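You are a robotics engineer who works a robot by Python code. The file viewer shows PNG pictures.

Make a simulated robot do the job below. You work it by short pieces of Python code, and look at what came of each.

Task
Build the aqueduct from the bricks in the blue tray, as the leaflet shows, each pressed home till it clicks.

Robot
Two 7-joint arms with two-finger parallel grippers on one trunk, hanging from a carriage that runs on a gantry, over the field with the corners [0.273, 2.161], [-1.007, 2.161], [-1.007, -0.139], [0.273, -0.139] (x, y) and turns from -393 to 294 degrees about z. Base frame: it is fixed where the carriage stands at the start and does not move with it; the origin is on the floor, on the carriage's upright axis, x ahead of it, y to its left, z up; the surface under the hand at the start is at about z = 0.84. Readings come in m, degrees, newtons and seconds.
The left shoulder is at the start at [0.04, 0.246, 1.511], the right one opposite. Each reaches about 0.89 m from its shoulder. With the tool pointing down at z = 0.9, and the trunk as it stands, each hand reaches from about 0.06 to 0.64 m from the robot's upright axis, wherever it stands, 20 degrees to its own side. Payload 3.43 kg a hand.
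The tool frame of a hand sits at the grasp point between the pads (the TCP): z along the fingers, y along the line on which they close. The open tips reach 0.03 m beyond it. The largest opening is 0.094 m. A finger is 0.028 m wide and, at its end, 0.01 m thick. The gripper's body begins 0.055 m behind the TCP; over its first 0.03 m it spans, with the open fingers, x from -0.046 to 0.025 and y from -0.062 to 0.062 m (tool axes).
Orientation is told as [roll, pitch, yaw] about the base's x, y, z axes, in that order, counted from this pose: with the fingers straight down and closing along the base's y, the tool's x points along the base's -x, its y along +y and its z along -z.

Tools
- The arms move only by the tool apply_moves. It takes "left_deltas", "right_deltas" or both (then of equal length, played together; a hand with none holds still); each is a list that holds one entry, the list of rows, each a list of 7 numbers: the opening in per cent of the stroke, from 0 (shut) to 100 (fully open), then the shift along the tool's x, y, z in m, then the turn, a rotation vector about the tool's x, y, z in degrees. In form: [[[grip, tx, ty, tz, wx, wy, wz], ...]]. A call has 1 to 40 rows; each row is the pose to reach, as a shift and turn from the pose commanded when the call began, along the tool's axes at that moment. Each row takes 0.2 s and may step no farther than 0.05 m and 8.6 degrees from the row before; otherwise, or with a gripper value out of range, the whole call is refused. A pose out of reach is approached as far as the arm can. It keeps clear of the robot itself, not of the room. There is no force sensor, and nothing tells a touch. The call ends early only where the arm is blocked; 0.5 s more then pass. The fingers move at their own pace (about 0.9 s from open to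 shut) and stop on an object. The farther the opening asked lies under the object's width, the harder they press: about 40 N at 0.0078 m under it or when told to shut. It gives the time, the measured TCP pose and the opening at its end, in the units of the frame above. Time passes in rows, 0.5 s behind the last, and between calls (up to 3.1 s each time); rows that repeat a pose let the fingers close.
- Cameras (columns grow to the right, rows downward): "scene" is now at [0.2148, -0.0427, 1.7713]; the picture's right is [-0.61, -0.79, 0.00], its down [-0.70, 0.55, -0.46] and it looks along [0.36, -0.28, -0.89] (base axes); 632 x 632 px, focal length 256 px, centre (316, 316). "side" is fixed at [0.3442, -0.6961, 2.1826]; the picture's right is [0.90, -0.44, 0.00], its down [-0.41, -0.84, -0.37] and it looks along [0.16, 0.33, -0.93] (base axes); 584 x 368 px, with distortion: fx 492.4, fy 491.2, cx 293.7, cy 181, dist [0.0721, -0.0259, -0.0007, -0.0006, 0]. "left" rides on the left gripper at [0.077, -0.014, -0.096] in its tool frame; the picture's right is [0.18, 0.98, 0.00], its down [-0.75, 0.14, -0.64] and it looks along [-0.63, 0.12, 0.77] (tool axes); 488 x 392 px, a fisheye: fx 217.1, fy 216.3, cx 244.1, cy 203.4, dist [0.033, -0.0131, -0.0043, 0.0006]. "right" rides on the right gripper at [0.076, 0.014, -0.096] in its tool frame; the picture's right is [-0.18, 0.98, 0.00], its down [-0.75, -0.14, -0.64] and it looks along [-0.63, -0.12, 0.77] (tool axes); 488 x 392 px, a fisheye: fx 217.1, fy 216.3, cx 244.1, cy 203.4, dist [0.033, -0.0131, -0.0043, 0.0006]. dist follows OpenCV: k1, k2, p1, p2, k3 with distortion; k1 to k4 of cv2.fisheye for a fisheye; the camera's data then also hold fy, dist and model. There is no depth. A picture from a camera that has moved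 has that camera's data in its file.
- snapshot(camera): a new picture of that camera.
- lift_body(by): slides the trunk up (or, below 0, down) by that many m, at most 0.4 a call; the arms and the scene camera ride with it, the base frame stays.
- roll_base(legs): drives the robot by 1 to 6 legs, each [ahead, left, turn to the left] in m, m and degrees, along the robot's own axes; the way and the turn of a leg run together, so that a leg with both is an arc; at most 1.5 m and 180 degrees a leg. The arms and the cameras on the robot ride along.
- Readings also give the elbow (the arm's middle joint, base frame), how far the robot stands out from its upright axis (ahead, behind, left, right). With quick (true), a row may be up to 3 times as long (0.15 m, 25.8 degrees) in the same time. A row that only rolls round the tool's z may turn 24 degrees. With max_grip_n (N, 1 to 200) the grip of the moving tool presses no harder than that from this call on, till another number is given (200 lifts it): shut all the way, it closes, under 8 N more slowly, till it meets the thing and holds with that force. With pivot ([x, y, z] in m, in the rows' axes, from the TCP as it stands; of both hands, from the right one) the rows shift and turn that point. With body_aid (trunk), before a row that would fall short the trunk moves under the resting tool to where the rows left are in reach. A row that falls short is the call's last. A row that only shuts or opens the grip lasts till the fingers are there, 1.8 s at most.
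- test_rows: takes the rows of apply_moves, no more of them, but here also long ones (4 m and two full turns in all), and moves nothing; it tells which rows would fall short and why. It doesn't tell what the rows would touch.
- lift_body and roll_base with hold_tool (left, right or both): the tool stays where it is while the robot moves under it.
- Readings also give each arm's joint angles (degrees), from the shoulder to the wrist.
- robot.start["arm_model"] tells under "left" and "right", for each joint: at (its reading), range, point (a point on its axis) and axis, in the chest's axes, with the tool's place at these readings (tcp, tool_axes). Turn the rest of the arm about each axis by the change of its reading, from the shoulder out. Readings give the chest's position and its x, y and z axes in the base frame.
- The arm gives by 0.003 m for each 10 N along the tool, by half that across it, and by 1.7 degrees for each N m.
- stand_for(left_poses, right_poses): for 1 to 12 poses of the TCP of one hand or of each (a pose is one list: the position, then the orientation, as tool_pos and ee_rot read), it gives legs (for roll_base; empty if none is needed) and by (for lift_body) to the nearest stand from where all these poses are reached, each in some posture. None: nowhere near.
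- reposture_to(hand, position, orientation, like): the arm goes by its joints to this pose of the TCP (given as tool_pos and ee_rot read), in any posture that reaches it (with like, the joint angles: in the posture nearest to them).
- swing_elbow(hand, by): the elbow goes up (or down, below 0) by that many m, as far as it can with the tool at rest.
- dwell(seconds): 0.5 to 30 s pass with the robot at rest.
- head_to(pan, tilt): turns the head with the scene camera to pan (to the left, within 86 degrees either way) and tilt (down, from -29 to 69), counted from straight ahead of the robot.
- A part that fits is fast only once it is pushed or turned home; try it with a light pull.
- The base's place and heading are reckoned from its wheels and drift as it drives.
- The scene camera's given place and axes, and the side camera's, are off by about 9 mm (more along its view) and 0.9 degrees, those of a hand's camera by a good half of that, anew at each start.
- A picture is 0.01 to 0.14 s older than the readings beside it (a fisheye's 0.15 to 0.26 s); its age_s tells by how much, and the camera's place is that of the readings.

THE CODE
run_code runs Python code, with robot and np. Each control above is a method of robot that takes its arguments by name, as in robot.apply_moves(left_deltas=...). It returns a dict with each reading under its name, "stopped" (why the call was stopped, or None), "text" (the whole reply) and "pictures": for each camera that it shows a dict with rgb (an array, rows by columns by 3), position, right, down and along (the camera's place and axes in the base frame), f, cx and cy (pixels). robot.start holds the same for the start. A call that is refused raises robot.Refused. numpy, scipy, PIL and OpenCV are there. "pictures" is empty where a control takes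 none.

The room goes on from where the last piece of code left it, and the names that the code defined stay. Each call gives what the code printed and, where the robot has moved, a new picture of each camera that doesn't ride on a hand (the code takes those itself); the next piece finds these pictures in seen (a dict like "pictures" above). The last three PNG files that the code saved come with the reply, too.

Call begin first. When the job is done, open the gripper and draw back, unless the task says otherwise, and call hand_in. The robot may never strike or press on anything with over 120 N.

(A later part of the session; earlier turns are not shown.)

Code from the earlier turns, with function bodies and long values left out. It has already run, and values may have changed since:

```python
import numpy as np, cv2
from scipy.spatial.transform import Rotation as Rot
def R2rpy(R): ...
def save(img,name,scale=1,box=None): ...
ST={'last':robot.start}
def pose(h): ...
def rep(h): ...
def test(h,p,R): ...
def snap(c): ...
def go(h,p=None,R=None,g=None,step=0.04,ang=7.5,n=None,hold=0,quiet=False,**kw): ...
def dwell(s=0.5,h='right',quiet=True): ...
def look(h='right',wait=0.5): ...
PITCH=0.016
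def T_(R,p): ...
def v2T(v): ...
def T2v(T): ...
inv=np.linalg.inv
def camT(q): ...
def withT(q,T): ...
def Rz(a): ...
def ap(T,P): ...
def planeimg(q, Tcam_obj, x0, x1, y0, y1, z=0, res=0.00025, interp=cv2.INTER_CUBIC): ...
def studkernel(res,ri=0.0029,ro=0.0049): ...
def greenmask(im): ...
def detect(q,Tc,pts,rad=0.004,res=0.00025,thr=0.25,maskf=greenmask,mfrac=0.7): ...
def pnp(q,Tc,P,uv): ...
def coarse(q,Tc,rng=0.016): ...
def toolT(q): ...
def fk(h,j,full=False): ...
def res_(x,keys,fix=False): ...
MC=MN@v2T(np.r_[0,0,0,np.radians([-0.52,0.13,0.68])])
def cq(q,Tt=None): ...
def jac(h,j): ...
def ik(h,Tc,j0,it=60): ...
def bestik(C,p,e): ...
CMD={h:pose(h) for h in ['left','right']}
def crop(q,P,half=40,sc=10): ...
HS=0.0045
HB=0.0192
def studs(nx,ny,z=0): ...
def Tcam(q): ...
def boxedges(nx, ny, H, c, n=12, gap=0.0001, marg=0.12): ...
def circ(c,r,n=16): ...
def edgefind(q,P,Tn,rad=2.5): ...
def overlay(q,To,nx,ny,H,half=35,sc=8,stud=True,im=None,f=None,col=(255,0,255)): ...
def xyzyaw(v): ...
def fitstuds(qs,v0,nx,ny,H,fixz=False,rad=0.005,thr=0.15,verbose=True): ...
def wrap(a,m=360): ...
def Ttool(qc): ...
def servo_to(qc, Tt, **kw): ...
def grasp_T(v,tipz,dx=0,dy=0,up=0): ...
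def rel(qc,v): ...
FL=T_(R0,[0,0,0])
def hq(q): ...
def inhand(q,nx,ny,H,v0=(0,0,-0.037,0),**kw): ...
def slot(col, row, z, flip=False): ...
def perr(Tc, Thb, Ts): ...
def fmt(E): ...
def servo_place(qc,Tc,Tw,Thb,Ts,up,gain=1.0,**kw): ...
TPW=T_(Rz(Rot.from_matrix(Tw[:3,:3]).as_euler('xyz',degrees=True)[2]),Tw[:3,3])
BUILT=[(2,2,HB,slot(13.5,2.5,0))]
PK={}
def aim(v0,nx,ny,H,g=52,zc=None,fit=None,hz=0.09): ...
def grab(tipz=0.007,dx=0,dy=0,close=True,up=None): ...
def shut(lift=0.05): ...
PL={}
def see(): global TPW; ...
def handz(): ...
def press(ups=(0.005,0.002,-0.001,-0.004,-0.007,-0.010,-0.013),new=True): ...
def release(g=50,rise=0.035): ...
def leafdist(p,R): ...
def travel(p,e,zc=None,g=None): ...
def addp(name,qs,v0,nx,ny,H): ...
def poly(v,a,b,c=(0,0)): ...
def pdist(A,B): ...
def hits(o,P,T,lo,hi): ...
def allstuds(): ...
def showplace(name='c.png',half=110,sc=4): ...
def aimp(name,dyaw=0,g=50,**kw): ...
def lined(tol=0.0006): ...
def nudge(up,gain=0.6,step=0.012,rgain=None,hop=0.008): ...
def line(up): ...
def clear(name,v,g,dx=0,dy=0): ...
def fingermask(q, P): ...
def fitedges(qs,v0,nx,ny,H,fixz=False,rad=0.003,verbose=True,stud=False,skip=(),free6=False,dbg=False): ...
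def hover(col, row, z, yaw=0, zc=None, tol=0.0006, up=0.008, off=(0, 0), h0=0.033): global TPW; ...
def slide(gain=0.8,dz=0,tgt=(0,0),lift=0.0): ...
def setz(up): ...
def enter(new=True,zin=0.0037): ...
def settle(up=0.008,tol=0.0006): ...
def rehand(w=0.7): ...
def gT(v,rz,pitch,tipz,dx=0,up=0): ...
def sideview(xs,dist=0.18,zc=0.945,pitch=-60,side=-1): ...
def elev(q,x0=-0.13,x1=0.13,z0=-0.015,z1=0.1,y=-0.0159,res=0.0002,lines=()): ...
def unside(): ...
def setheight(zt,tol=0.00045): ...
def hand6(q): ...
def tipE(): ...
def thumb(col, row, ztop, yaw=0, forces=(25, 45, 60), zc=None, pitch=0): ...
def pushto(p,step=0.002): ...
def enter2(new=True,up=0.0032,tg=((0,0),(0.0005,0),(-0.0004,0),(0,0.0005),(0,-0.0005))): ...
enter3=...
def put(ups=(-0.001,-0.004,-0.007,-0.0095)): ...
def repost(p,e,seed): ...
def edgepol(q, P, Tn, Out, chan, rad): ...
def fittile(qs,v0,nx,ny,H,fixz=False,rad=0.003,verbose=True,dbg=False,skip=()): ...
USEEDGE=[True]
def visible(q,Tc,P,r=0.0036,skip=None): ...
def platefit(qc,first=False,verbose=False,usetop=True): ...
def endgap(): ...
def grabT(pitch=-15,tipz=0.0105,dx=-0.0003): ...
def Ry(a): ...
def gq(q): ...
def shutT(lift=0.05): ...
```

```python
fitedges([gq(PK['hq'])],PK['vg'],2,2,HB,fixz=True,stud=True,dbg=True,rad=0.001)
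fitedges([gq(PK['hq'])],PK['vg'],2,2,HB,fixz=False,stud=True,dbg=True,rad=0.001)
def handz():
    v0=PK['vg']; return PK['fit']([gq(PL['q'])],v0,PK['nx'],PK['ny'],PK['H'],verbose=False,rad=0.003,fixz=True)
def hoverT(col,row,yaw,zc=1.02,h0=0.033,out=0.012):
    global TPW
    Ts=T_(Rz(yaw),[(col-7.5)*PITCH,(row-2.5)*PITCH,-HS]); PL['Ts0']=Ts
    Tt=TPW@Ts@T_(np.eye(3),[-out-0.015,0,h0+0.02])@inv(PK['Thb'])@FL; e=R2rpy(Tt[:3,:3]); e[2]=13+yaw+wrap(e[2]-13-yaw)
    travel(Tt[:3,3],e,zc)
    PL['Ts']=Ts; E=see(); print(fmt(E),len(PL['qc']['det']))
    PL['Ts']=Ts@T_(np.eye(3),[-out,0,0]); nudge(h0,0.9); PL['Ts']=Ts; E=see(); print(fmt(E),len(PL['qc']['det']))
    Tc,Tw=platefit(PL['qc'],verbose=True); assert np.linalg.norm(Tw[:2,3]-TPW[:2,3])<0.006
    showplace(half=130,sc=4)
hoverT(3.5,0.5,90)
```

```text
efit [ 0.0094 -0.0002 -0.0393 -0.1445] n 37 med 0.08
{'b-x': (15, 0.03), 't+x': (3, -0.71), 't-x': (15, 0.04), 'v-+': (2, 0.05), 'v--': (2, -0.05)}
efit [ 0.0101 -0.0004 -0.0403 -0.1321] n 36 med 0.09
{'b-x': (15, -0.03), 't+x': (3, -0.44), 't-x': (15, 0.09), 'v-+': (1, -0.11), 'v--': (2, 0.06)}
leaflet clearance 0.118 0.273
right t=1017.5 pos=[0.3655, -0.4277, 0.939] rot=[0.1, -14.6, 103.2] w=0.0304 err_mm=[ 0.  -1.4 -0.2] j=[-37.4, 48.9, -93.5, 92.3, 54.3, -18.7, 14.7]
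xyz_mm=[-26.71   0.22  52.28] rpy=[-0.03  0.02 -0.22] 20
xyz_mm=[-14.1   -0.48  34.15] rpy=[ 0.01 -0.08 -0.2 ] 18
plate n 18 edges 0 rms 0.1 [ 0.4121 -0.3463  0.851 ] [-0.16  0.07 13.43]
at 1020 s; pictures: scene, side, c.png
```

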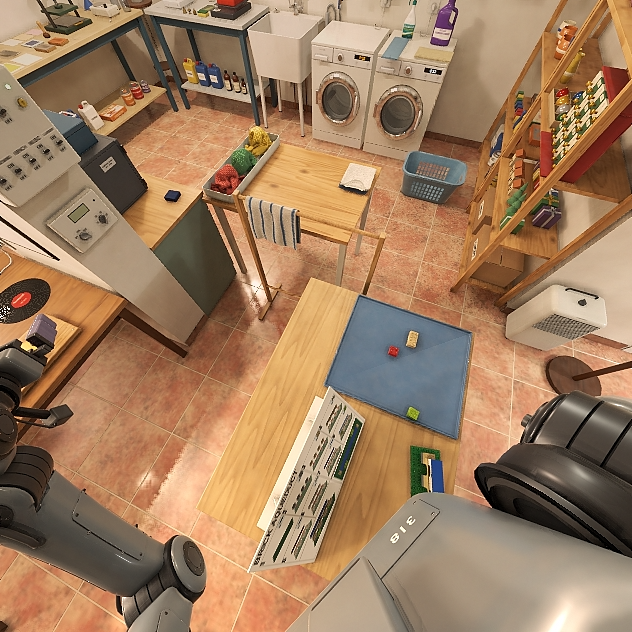

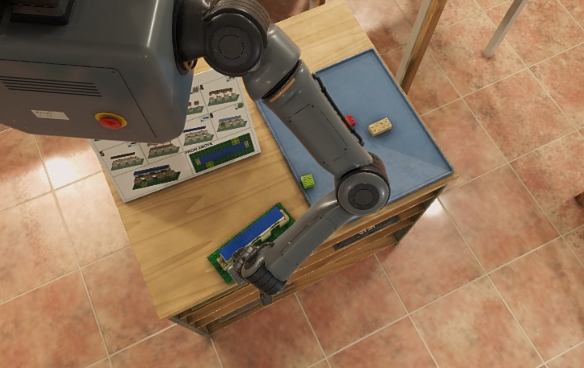

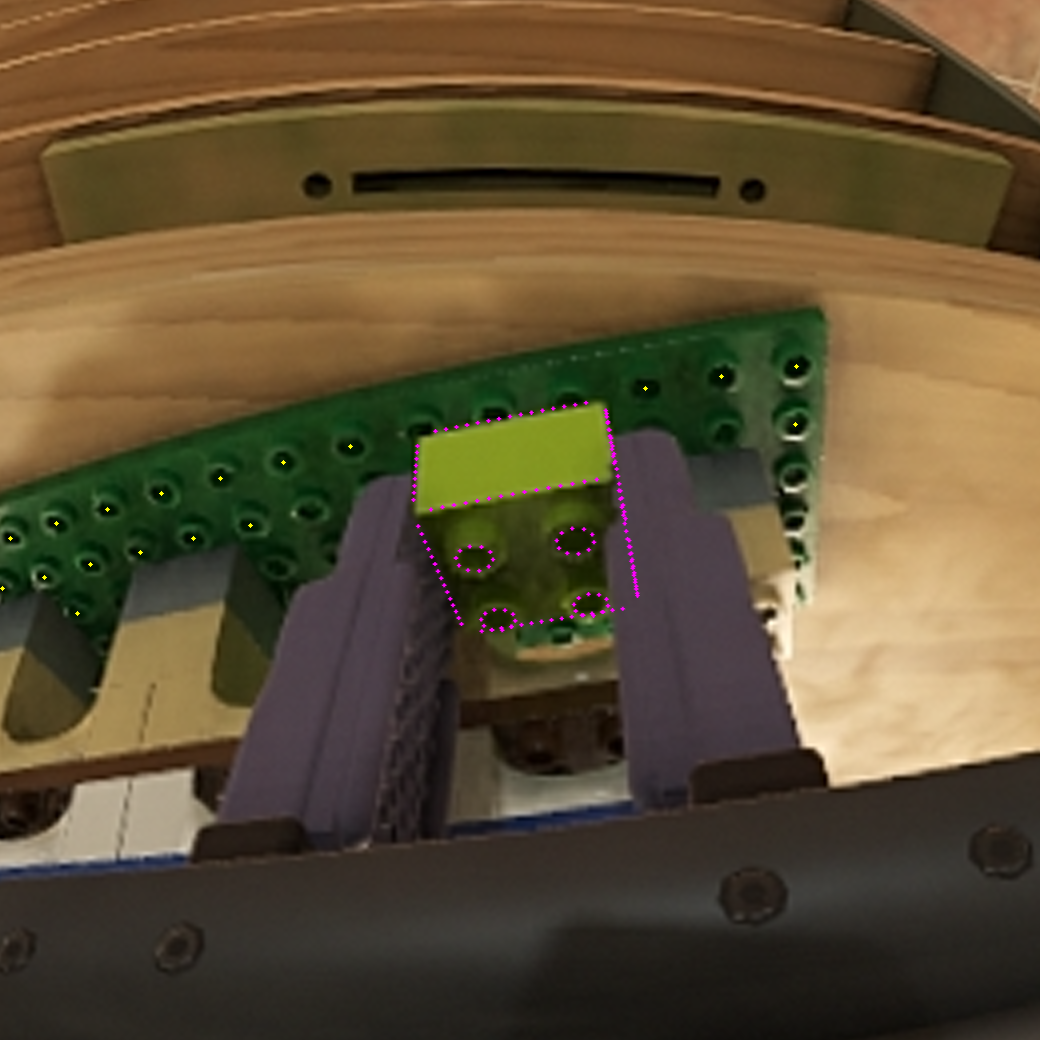

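```python
def setvg(v): PK['vg']=np.array(v,float); PK['Thb']=inv(PK['G'])@xyzyaw(PK['vg'])
setvg([0.0092,-0.0002,-0.0396,0])
def comein():
    Ts=PL['Ts0']
    PL['Ts']=Ts@T_(np.eye(3),[-0.005,0,0]); nudge(0.012,0.9); PL['Ts']=Ts; E=see(); print(fmt(E),len(PL['qc']['det']))
    PL['Ts']=Ts@T_(np.eye(3),[-0.001,0,0]); nudge(0.009,0.8); PL['Ts']=Ts; E=see(); print(fmt(E),len(PL['qc']['det']))
    PL['Ts']=Ts@T_(np.eye(3),[-0.0004,0,0]); PL['E']=perr(PL['Tc'],PK['Thb'],PL['Ts']); settle(0.008,0.0006)
    PL['Ts']=Ts; PL['E']=perr(PL['Tc'],PK['Thb'],Ts); print('final',fmt(PL['E']),np.round(handz()*[1e3,1e3,1e3,1],2)); platefit(PL['qc'],verbose=True)
comein()
```

```text
xyz_mm=[-5.36  0.18 11.04] rpy=[-0.09 -0.1  -0.29] 17
xyz_mm=[-2.06 -0.41  8.91] rpy=[-0.02 -0.09  0.26] 18
xyz_mm=[-1.54  0.27  8.53] rpy=[-0.   -0.04  0.28] 19
xyz_mm=[-0.39 -0.15  8.06] rpy=[ 0.03 -0.09  0.34] 19
final xyz_mm=[-0.79 -0.15  8.06] rpy=[ 0.03 -0.09  0.34] [  8.58  -0.34 -39.6   -1.56]
plate n 19 edges 0 rms 0.13 [ 0.4134 -0.3464  0.8511] [-0.17  0.07 13.29]
at 1028 s; pictures: scene, side, c.png
```

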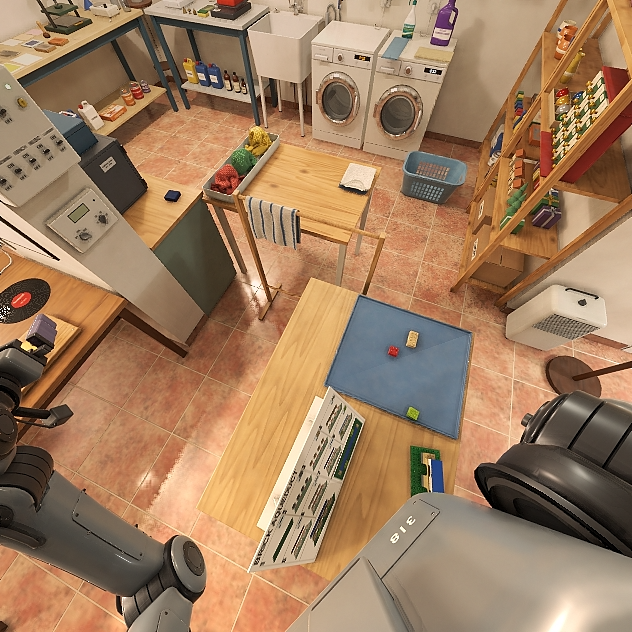

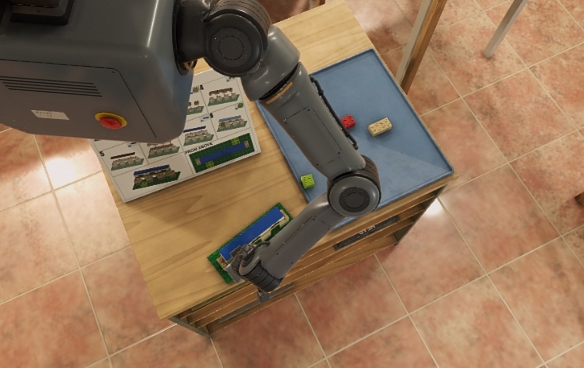

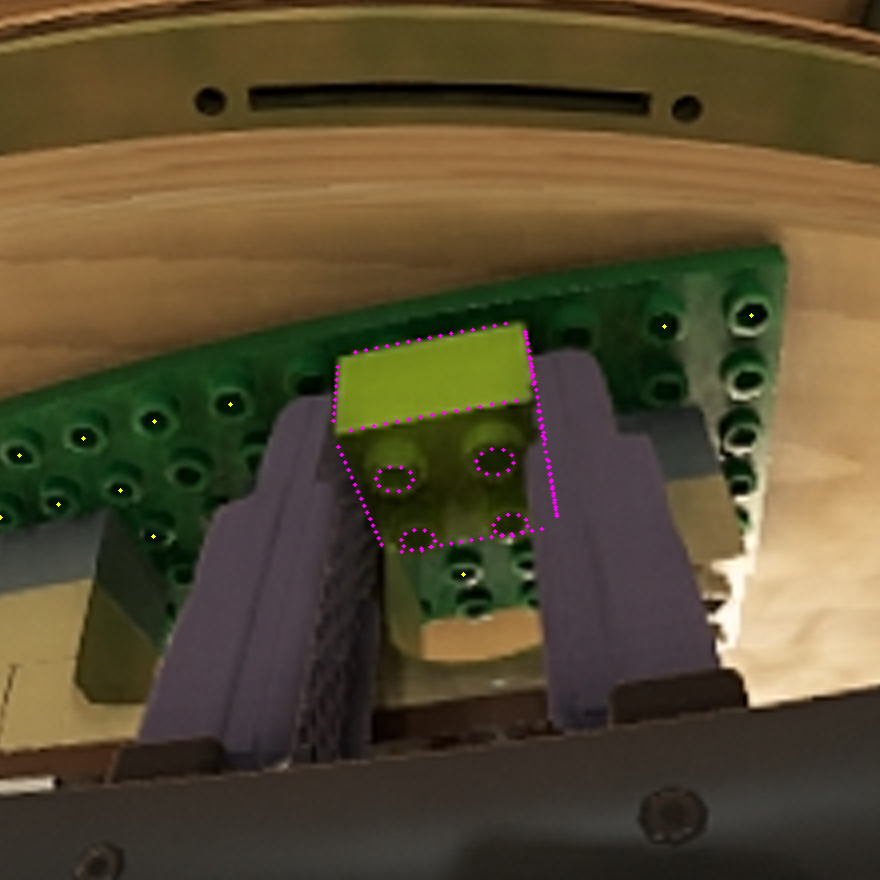

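```python
PL['p0']=CMD['right'][0].copy(); PL['z0']=PL['E'][2,3]
ok=enter3(); print(ok,fmt(PL['E'])); showplace()
fitedges([gq(PL['q'])],PK['vg'],2,2,HB,fixz=True,stud=True,dbg=True,rad=0.001)
```

```text
cmd   3.0 F~   5N xyz_mm=[-1.2  -0.26  4.46] rpy=[ 0.05 -0.16  0.34]
cmd   3.0 F~   5N xyz_mm=[ 0.99 -0.13  4.37] rpy=[-0.01 -0.11  0.21]
cmd   3.0 F~   2N xyz_mm=[0.18 0.01 3.48] rpy=[-0.08 -0.26  0.2 ]
True xyz_mm=[0.18 0.01 3.48] rpy=[-0.08 -0.26  0.2 ]
efit [ 0.0096 -0.0003 -0.0396 -0.2291] n 35 med 0.09
{'b-x': (15, -0.07), 't+x': (2, -0.17), 't-x': (15, 0.06), 'v-+': (1, -0.28), 'v--': (2, 0.1)}
at 1032 s; pictures: scene, side, c.png
```

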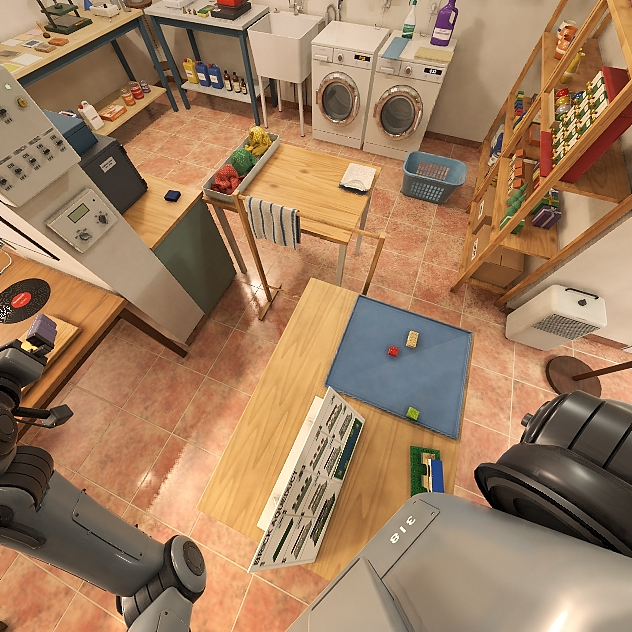

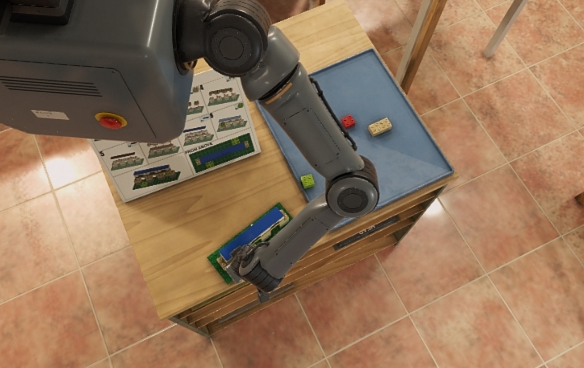

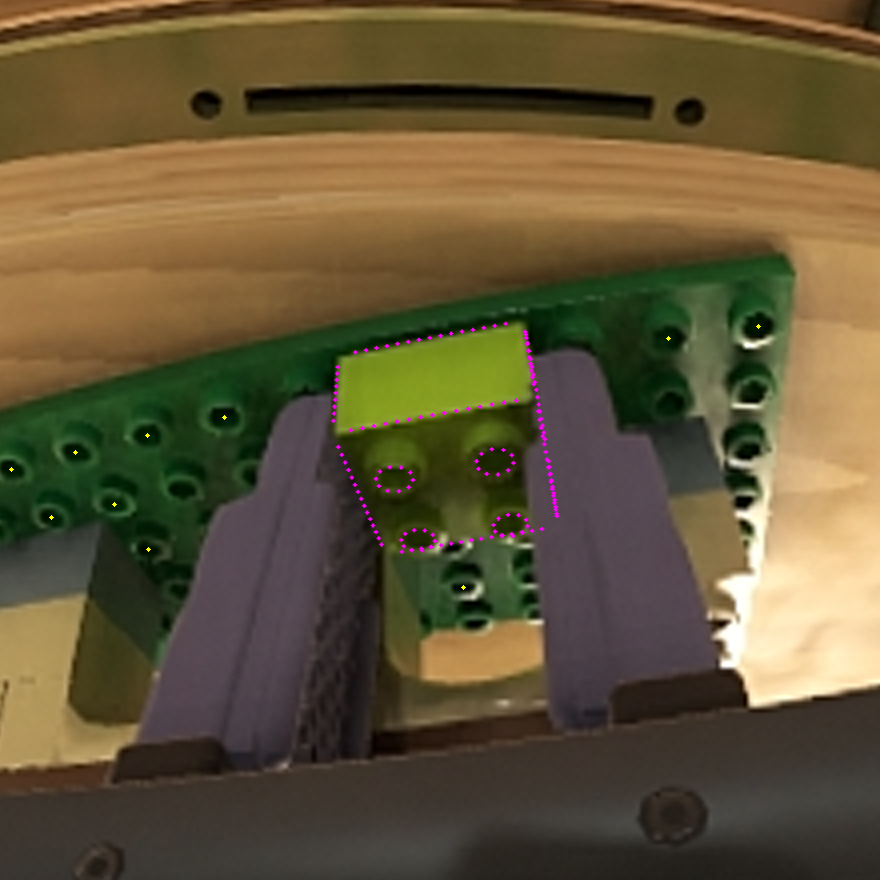

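```python
def pressT(ups=(0.001,-0.001,-0.004,-0.007,-0.0095),k=0.10):
    ax=(PL['Tw']@PL['Ts'])[:3,0].copy(); ax[2]=0
    for up in ups:
        over=max(0,min(PL['E'][2,3],0.0035)-up)
        go('right',PL['p0']+[0,0,up-PL['z0']]+ax*k*over,step=0.002,quiet=True); E=see()
        ve=fitedges([gq(PL['q'])],PK['vg'],2,2,HB,fixz=True,stud=True,rad=0.001,verbose=False)
        print(f"cmd {up*1000:5.1f} F~{(E[2,3]-up)/0.0003:4.0f}N",fmt(E),'hand',np.round(ve*[1e3,1e3,1e3,1],2),'plate',np.round(PL['Tw'][:3,3],4))
        if ST['bad'] or (E[2,3]>0.0038 and E[2,3]-up>0.004): print('NOT ENTERING'); return False
    showplace(); return True
pressT()
```

```text
cmd   1.0 F~   7N xyz_mm=[ 0.22 -0.04  3.19] rpy=[-0.09 -0.35  0.16] hand [  9.59  -0.32 -39.6   -0.36] plate [ 0.4124 -0.3465  0.8512]
cmd  -1.0 F~  12N xyz_mm=[0.19 0.02 2.59] rpy=[-0.14 -0.54  0.12] hand [  9.61  -0.34 -39.6   -0.35] plate [ 0.4128 -0.3467  0.8523]
cmd  -4.0 F~  14N xyz_mm=[ 0.09 -0.04  0.24] rpy=[ 0.08 -0.53  0.14] hand [  9.59  -0.29 -39.6   -0.2 ] plate [ 0.4122 -0.3463  0.8514]
cmd  -7.0 F~  24N xyz_mm=[0.17 0.01 0.15] rpy=[ 0.11 -0.54  0.13] hand [  9.59  -0.29 -39.6   -0.13] plate [ 0.4121 -0.3464  0.8513]
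cmd  -9.5 F~  31N xyz_mm=[ 0.31 -0.01 -0.07] rpy=[-0.02 -0.64  0.03] hand [  9.67  -0.33 -39.6   -0.22] plate [ 0.412  -0.3467  0.8516]
at 1037 s; pictures: scene, side, c.png
```

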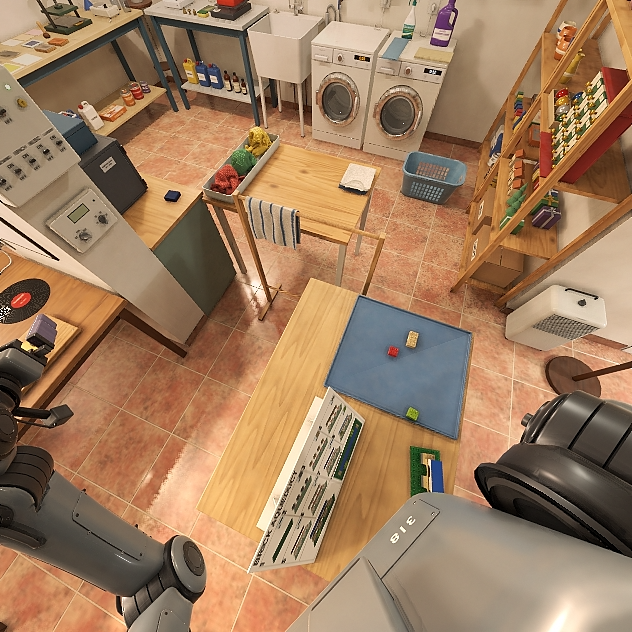

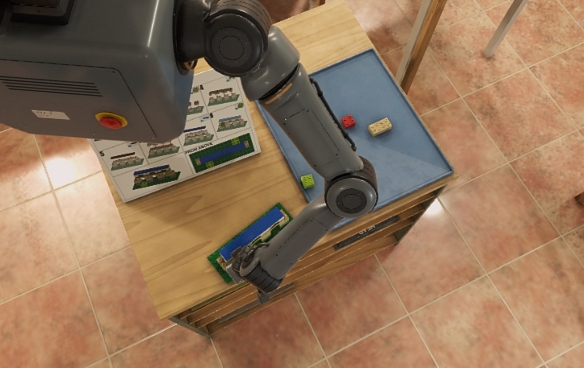

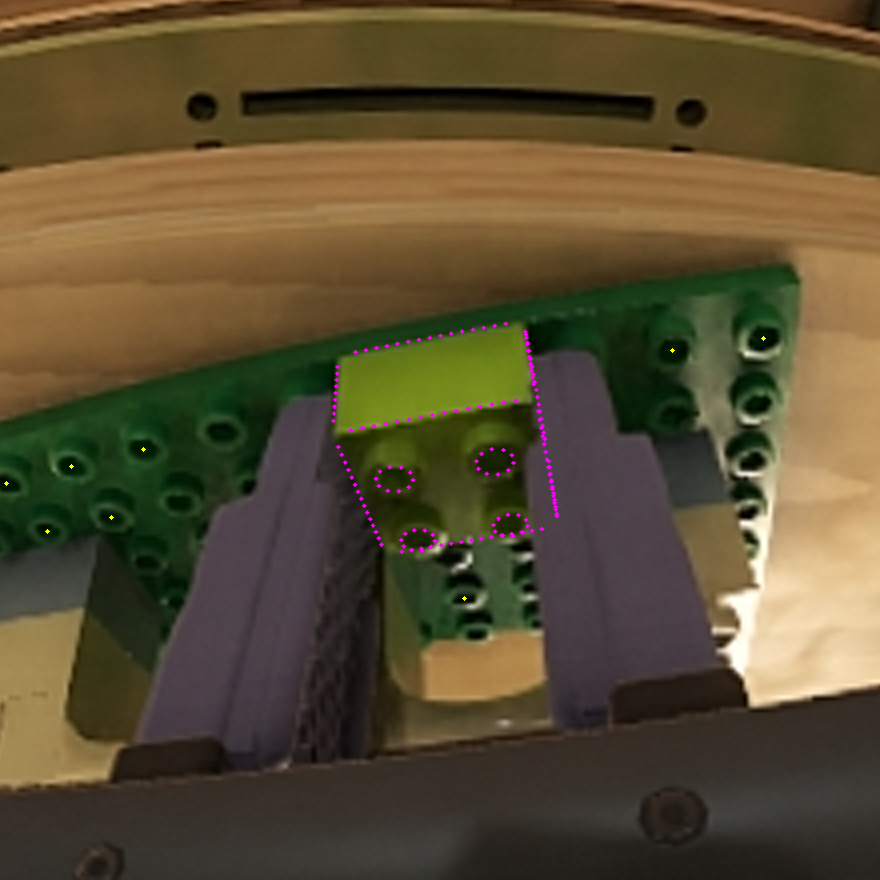

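```python
def releaseT(g=50):
    ax=(PL['Tw']@PL['Ts'])[:3,0].copy(); ax[2]=0
    go('right',PL['p0']+[0,0,PL['E'][2,3]-0.0005-PL['z0']],step=0.004,quiet=True)
    go('right',g=g,hold=3,quiet=True)
    go('right',CMD['right'][0]+[0,0,0.03]-ax*0.010,step=0.012,quiet=True)
    go('right',CMD['right'][0]+[0,0,0.02]-ax*0.015,g=100,step=0.015,hold=2,quiet=True)
    BUILT.append((2,2,HB,PL['Ts']))
    q=look(); qc=cq(q); Tc,Tw=platefit(qc,verbose=True); qs=withT(q,inv(PL['Ts'])@Tc)
    fitstuds([qs],[0,0,0,0],2,2,HB); fitstuds([qs],[0,0,0,0],2,2,HB,fixz=True)
    save(np.hstack([overlay(qs,np.eye(4),2,2,HB,65,6),cv2.resize(q['rgb'],(971,780),interpolation=cv2.INTER_CUBIC)]),'d.png')
releaseT(); print(len(BUILT),rep('right'))
```

```text
plate n 29 edges 0 rms 0.15 [ 0.413  -0.3475  0.8517] [ 0.1   0.12 13.56]
fit [ 0.0018 -0.0003 -0.0021 -0.284 ] n [4] rms 0.15
fit [-0.      0.      0.     -0.1863] n [4] rms 0.21
19 right t=1041.7 pos=[0.3667, -0.4264, 0.9368] rot=[0.2, -14.7, 103.6] w=0.0939 err_mm=[ 2.  -1.5  0.9] j=[-37.4, 48.8, -93.0, 92.0, 53.5, -18.6, 14.5]
at 1042 s; pictures: scene, side, d.png
```

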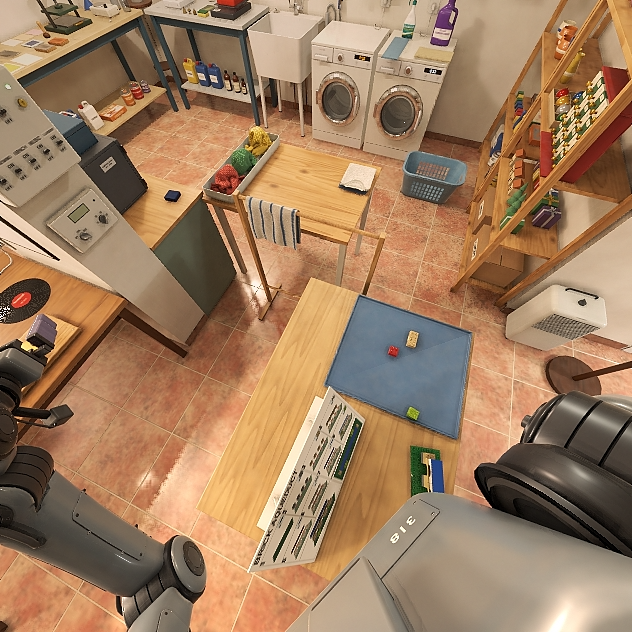

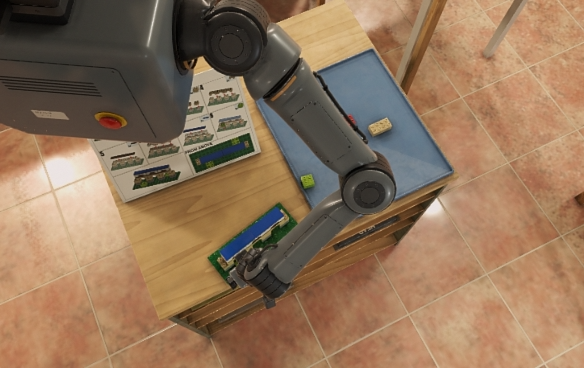

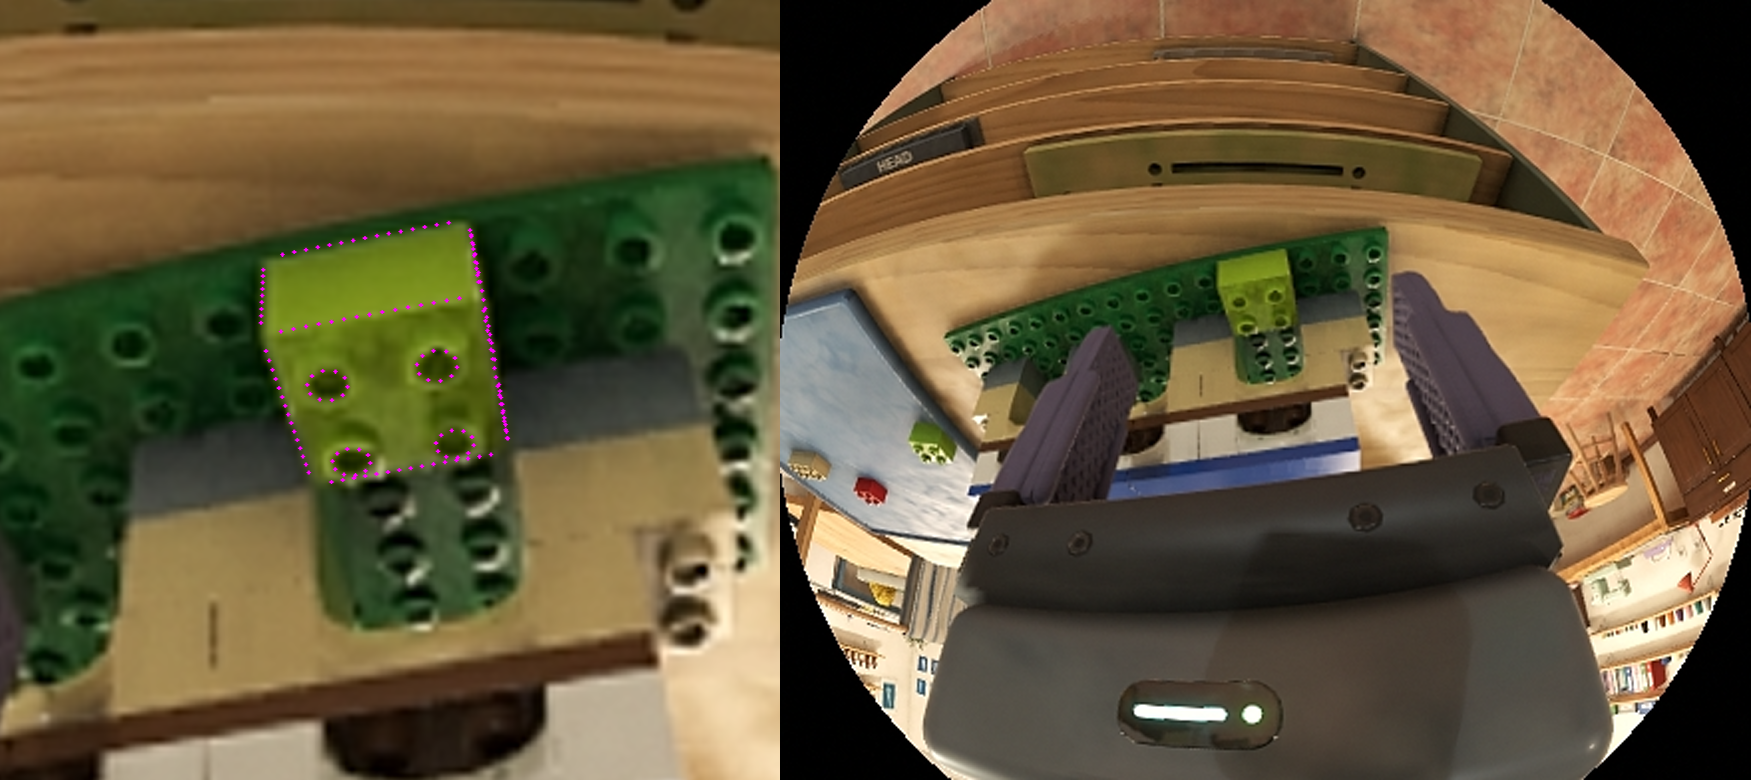

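```python
aimp('lime1',180,g=50,zc=1.03,hz=0.10)
```

```text
leaflet clearance 0.16 0.126
right t=1046.6 pos=[0.628, -0.2523, 0.9439] rot=[0.0, -0.2, 170.1] w=0.0464 err_mm=[ 1.  -0.2 -0.6] j=[-6.5, 76.0, -73.9, 112.4, -11.3, -35.9, -17.6]
fit [  0.6259  -0.2516   0.8445 170.8373] n [4] rms 0.04
fit [  0.6257  -0.2515   0.844  170.8303] n [4] rms 0.03
clear {'rim-1': 9.9, 'rim1': 0.8}
at 1047 s; pictures: scene, side, a.png
```

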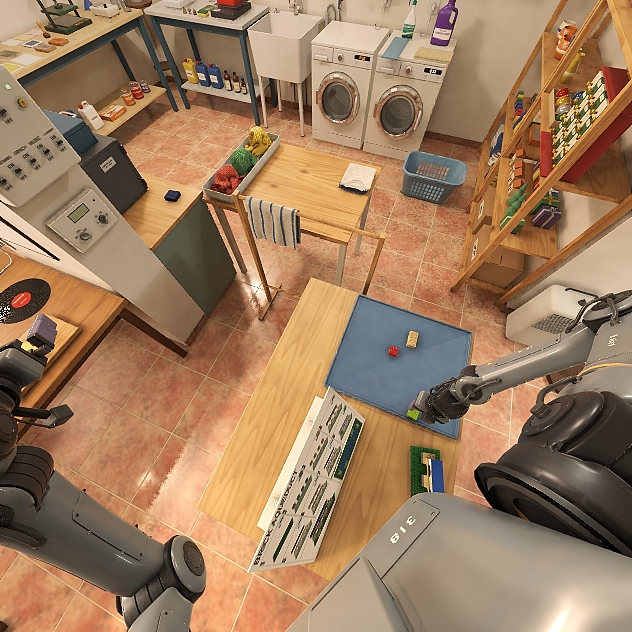

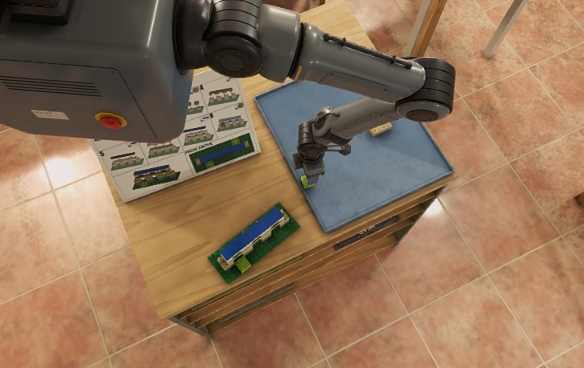

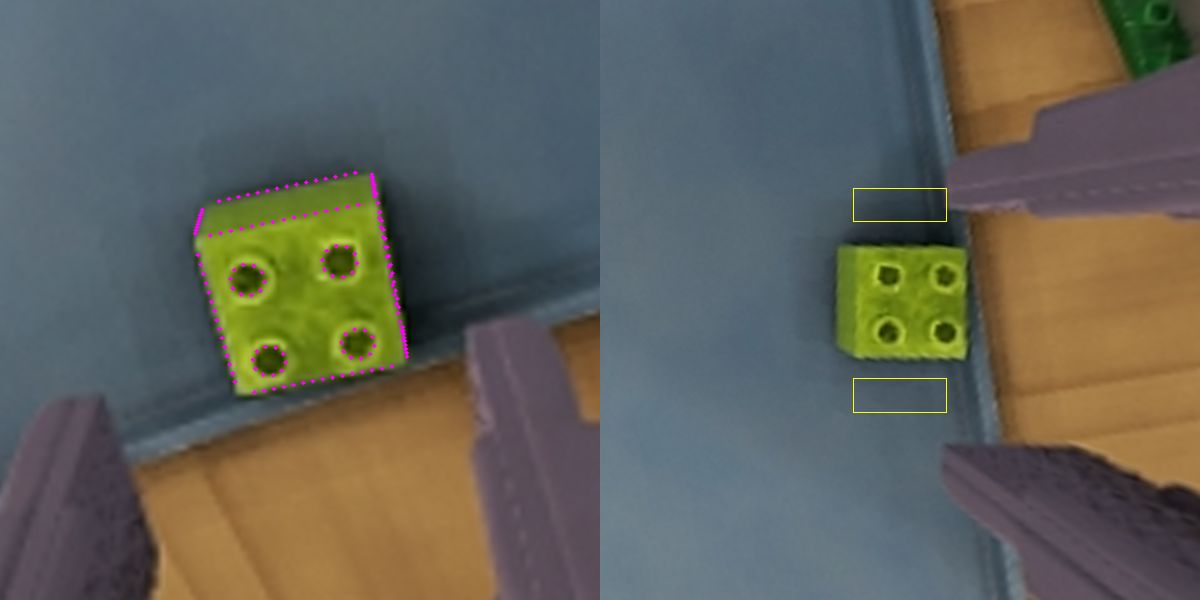

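```python
grabT(dx=-0.0005)
print(fmt(PK['pre']))
```

```text
fit [  0.6261  -0.2512   0.8445 169.9527] n [4] rms 0.07
fit [  0.6275  -0.2514   0.8459 170.1699] n [4] rms 0.07
fit [  0.6263  -0.2509   0.8445 170.1466] n [4] rms 0.13
hover (array([-6.9,  0.6, 60.9]), array([  0.08, -14.91,  -0.33]))
fit [  0.6266  -0.2515   0.8441 170.5218] n [4] rms 0.15
fit [  0.627   -0.2516   0.8445 170.4832] n [4] rms 0.16
tip [-0.68 -0.87 10.21] [ -0.35 -15.01  -0.19]
xyz_mm=[ -1.99   0.93 -40.03] rpy=[ 0.41 15.01  0.29]
at 1051 s; pictures: scene, side, b.png
```

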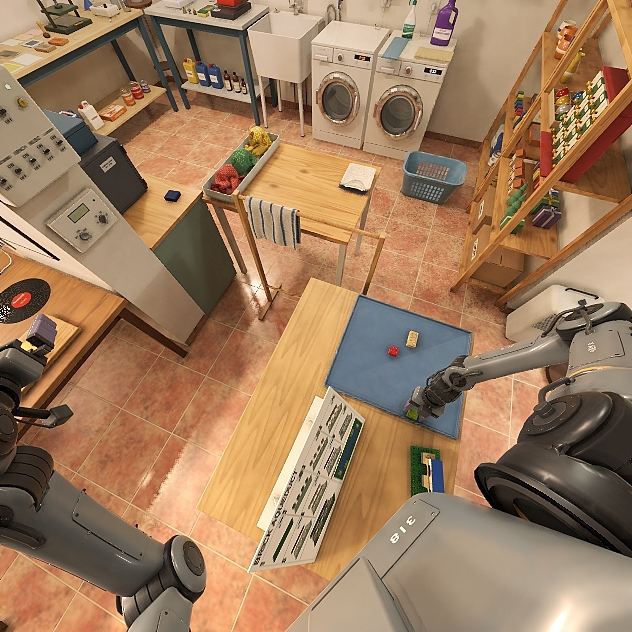

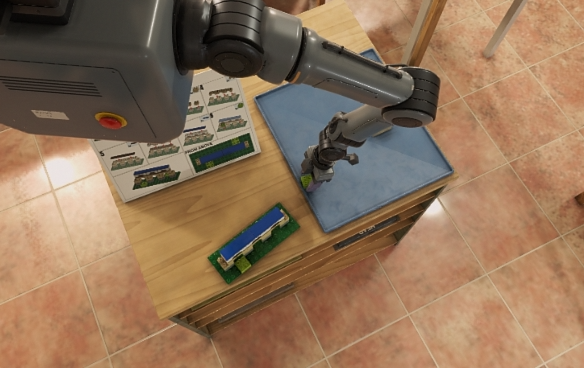

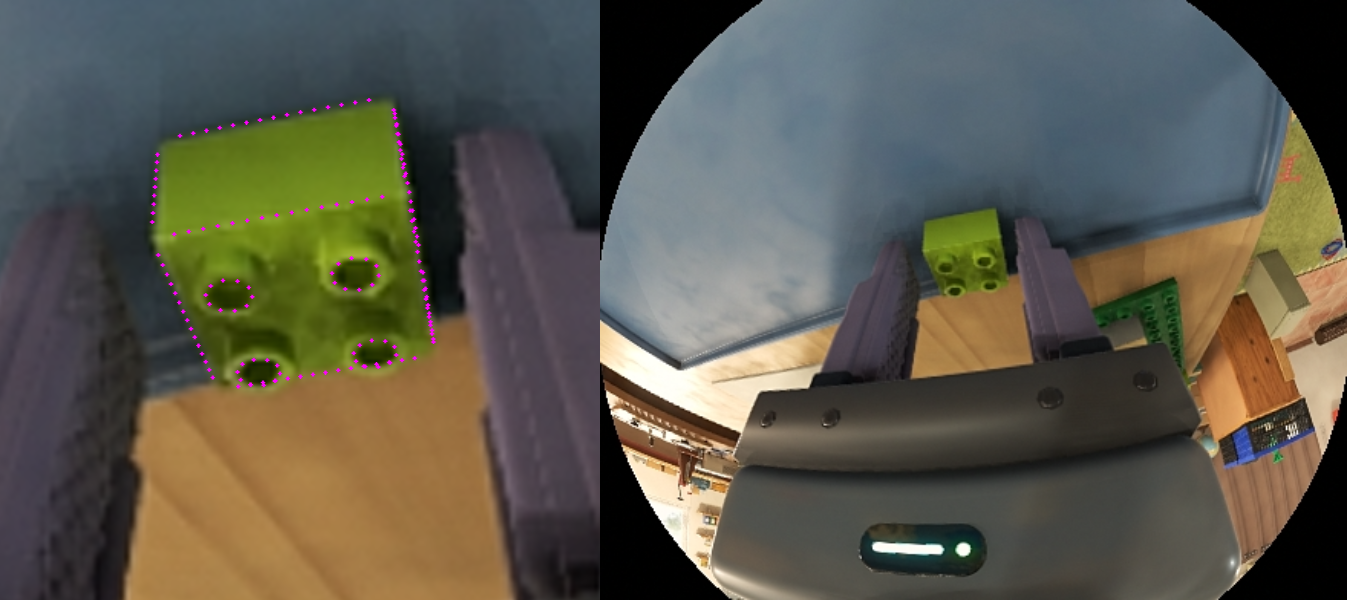

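```python
shutT()
ve=fitedges([gq(PK['hq'])],PK['vg'],2,2,HB,fixz=True,stud=True,dbg=True,rad=0.001)
fitedges([gq(PK['hq'])],PK['vg'],2,2,HB,fixz=False,stud=True,dbg=True,rad=0.001)
Ts=T_(Rz(270),[(11.5-7.5)*PITCH,2*PITCH,-HS])
for o,h in[(0.027,0.134),(0.027,0.053),(0.012,0.033),(0,0)]:
    Tt=TPW@Ts@T_(np.eye(3),[-o,0,h])@inv(PK['Thb'])@FL; print(np.round(Tt[:3,3],3),round(leafdist(Tt[:3,3],Tt[:3,:3]),3))
```

```text
width 0.0305
v0 [ 0.0084 -0.0002 -0.0392  0.    ]
fit [ 0.0083 -0.0003 -0.0392 -0.1948] n [4] rms 0.22
fit [ 0.0092 -0.0004 -0.04   -0.0173] n [4] rms 0.2
fit [ 0.0083 -0.0002 -0.0392 -0.0782] n [4] rms 0.22
efit [ 0.0089 -0.0002 -0.0392 -0.2256] n 37 med 0.09
{'b-x': (15, -0.07), 't+x': (3, -0.45), 't-x': (15, 0.16), 'v-+': (2, -0.08), 'v--': (2, 0.1)}
efit [ 0.0087 -0.0001 -0.039  -0.1279] n 37 med 0.08
{'b-x': (15, -0.08), 't+x': (3, -0.55), 't-x': (15, 0.06), 'v-+': (2, -0.07), 'v--': (2, 0.08)}
[ 0.46  -0.266  1.02 ] 0.129
[ 0.46  -0.266  0.939] 0.089
[ 0.464 -0.28   0.919] 0.092
[ 0.466 -0.292  0.886] 0.085
at 1055 s; pictures: scene, side, b.png
```

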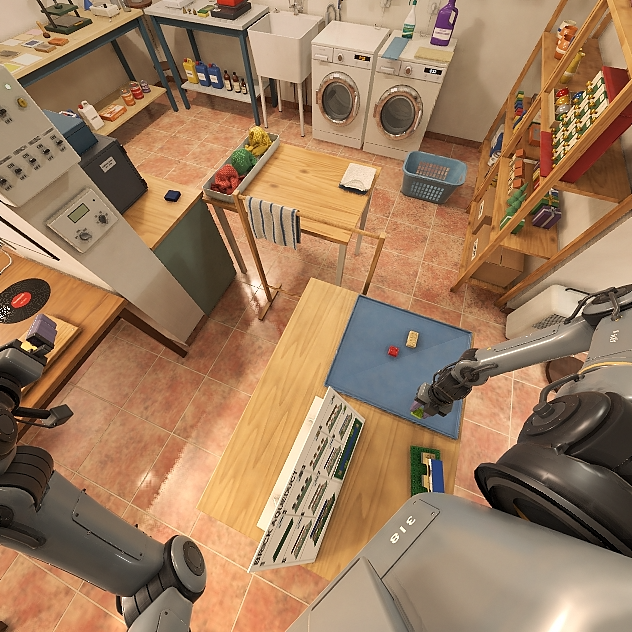

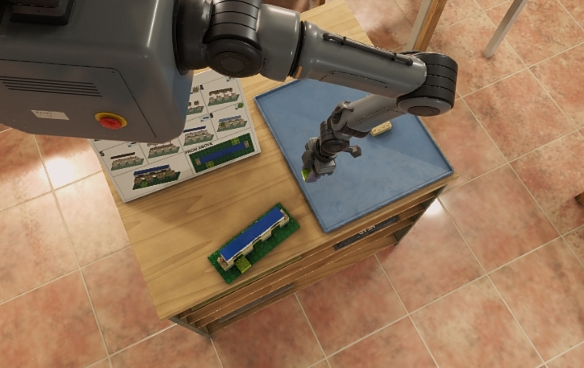

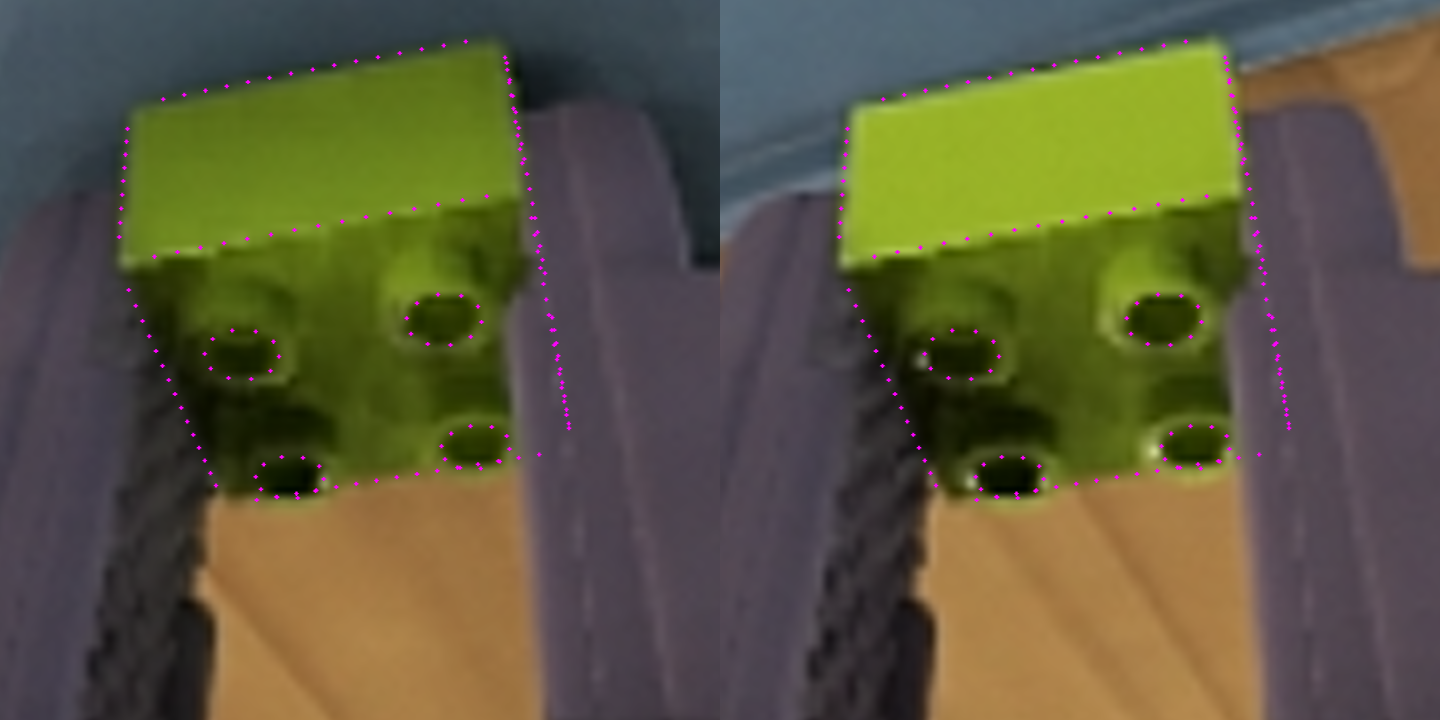

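```python
setvg([0.0086,-0.0002,-0.0394,0])
hoverT(11.5,4.5,270)
```

```text
leaflet clearance 0.145 0.089
right t=1061.4 pos=[0.4612, -0.2682, 0.9375] rot=[0.0, -15.2, -77.0] w=0.0305 err_mm=[ 1.1 -2.6 -1.8] j=[11.4, 50.8, -98.7, 112.5, -41.6, -64.8, -90.9]
xyz_mm=[-24.45   1.67  51.65] rpy=[ 0.07 -0.22 -0.51] 27
xyz_mm=[-14.57  -0.37  34.65] rpy=[0.03 0.3  0.04] 24
plate n 24 edges 0 rms 0.11 [ 0.4119 -0.347   0.8522] [ 0.13  0.   13.38]
at 1064 s; pictures: scene, side, c.png
```

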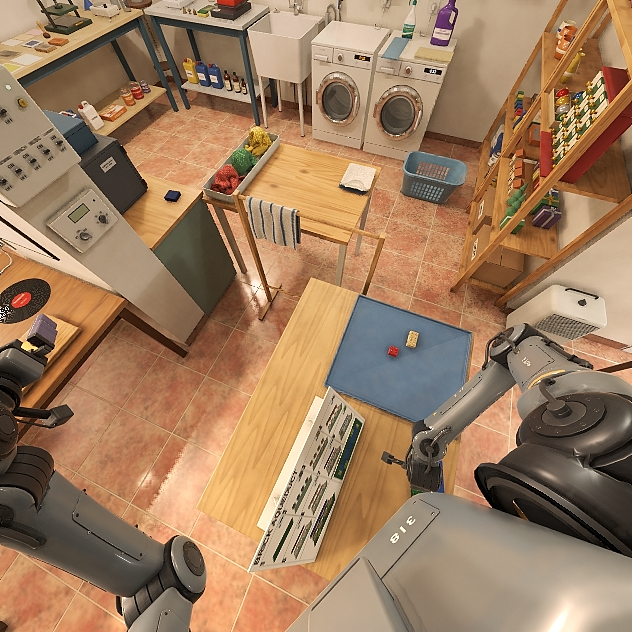

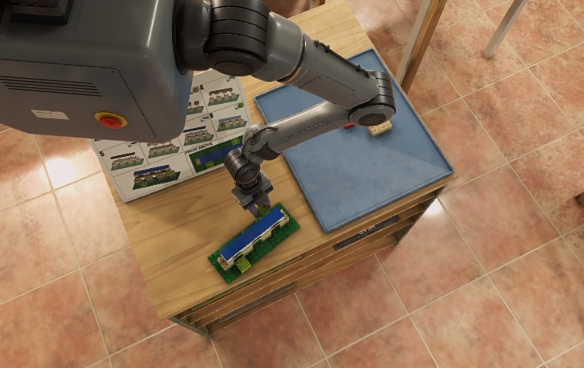

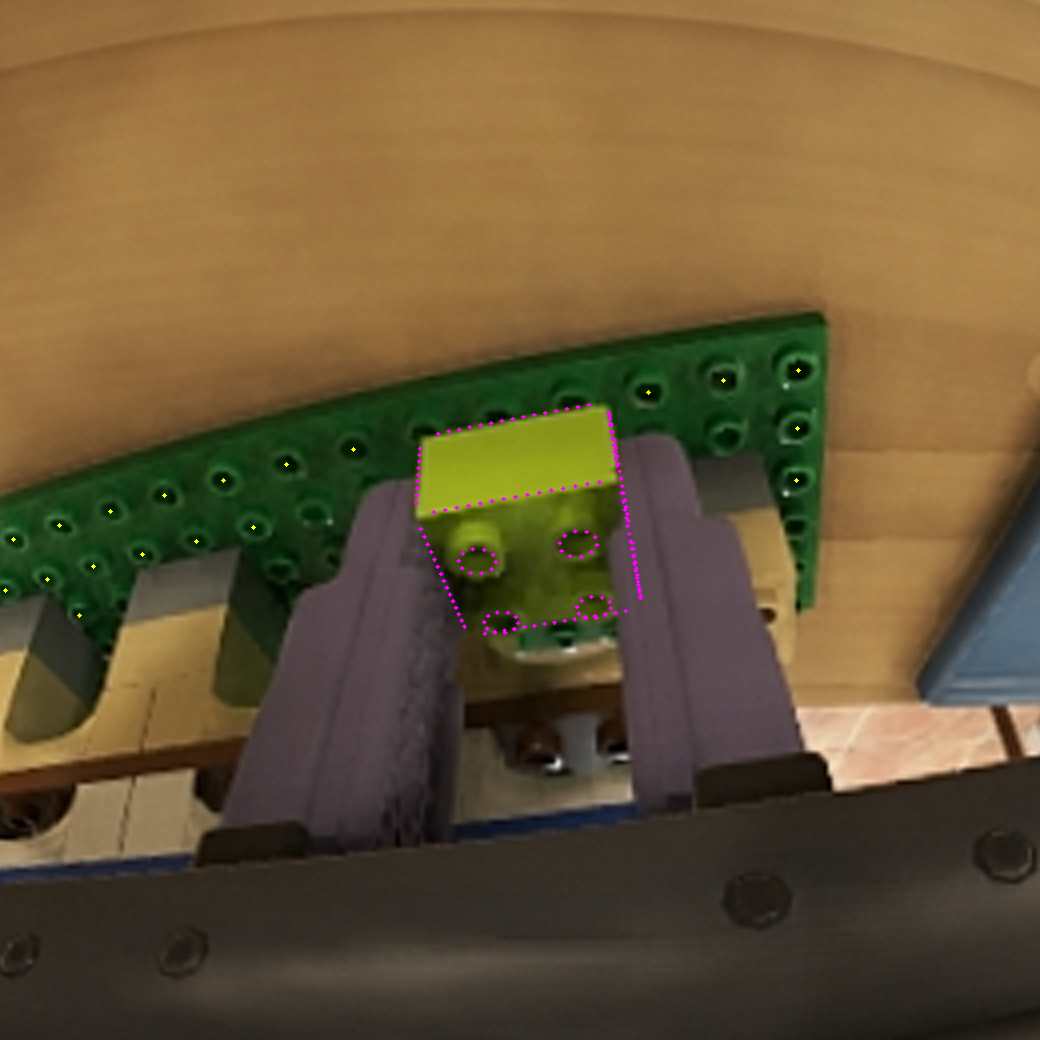

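```python
comein()
PL['p0']=CMD['right'][0].copy(); PL['z0']=PL['E'][2,3]
ok=enter3(); print(ok,fmt(PL['E'])); showplace()
fitedges([gq(PL['q'])],PK['vg'],2,2,HB,fixz=True,stud=True,dbg=True,rad=0.001)
```

```text
xyz_mm=[-5.78 -0.02 11.5 ] rpy=[ 0.02 -0.16 -0.12] 23
xyz_mm=[-1.64 -0.01  9.68] rpy=[ 0.03 -0.27 -0.13] 24
xyz_mm=[-0.67 -0.72  7.48] rpy=[ 0.09 -0.21 -0.05] 24
xyz_mm=[ 0.11 -0.27  8.38] rpy=[ 0.03 -0.26 -0.11] 24
final xyz_mm=[-0.29 -0.27  8.38] rpy=[ 0.03 -0.26 -0.11] [  8.27  -0.07 -39.4    0.74]
plate n 24 edges 0 rms 0.12 [ 0.4127 -0.3477  0.8521] [ 0.11 -0.14 13.51]
cmd   3.0 F~   3N xyz_mm=[-0.35 -0.13  3.94] rpy=[-0.02 -0.44 -0.06]
cmd   3.0 F~   3N xyz_mm=[-0.39 -0.36  3.95] rpy=[-0.15 -0.38 -0.1 ]
cmd   3.0 F~   3N xyz_mm=[-0.55  0.44  4.  ] rpy=[-0.02 -0.36 -0.08]
cmd   3.0 F~   3N xyz_mm=[0.67 0.53 4.  ] rpy=[ 0.09 -0.26 -0.09]
cmd   3.0 F~   3N xyz_mm=[-0.29 -0.6   4.02] rpy=[ 0.05 -0.37 -0.06]
cmd   1.0 F~  10N xyz_mm=[-0.27 -0.6   3.87] rpy=[-0.32 -0.32  0.  ]
cmd   3.0 F~   3N xyz_mm=[-0.2  -0.68  3.89] rpy=[-0.23 -0.23 -0.01]
cmd   3.0 F~   3N xyz_mm=[-0.16 -0.63  3.88] rpy=[-0.33 -0.09 -0.06]
cmd   3.0 F~   1N xyz_mm=[ 0.53 -0.25  3.19] rpy=[-0.18  0.13 -0.04]
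True xyz_mm=[ 0.53 -0.25  3.19] rpy=[-0.18  0.13 -0.04]
efit [ 0.0091 -0.0002 -0.0394 -0.3903] n 36 med 0.15
{'b-x': (15, -0.1), 't+x': (2, -0.1), 't-x': (15, 0.16), 'v-+': (2, -0.16), 'v--': (2, 0.17)}
at 1082 s; pictures: scene, side, c.png
```

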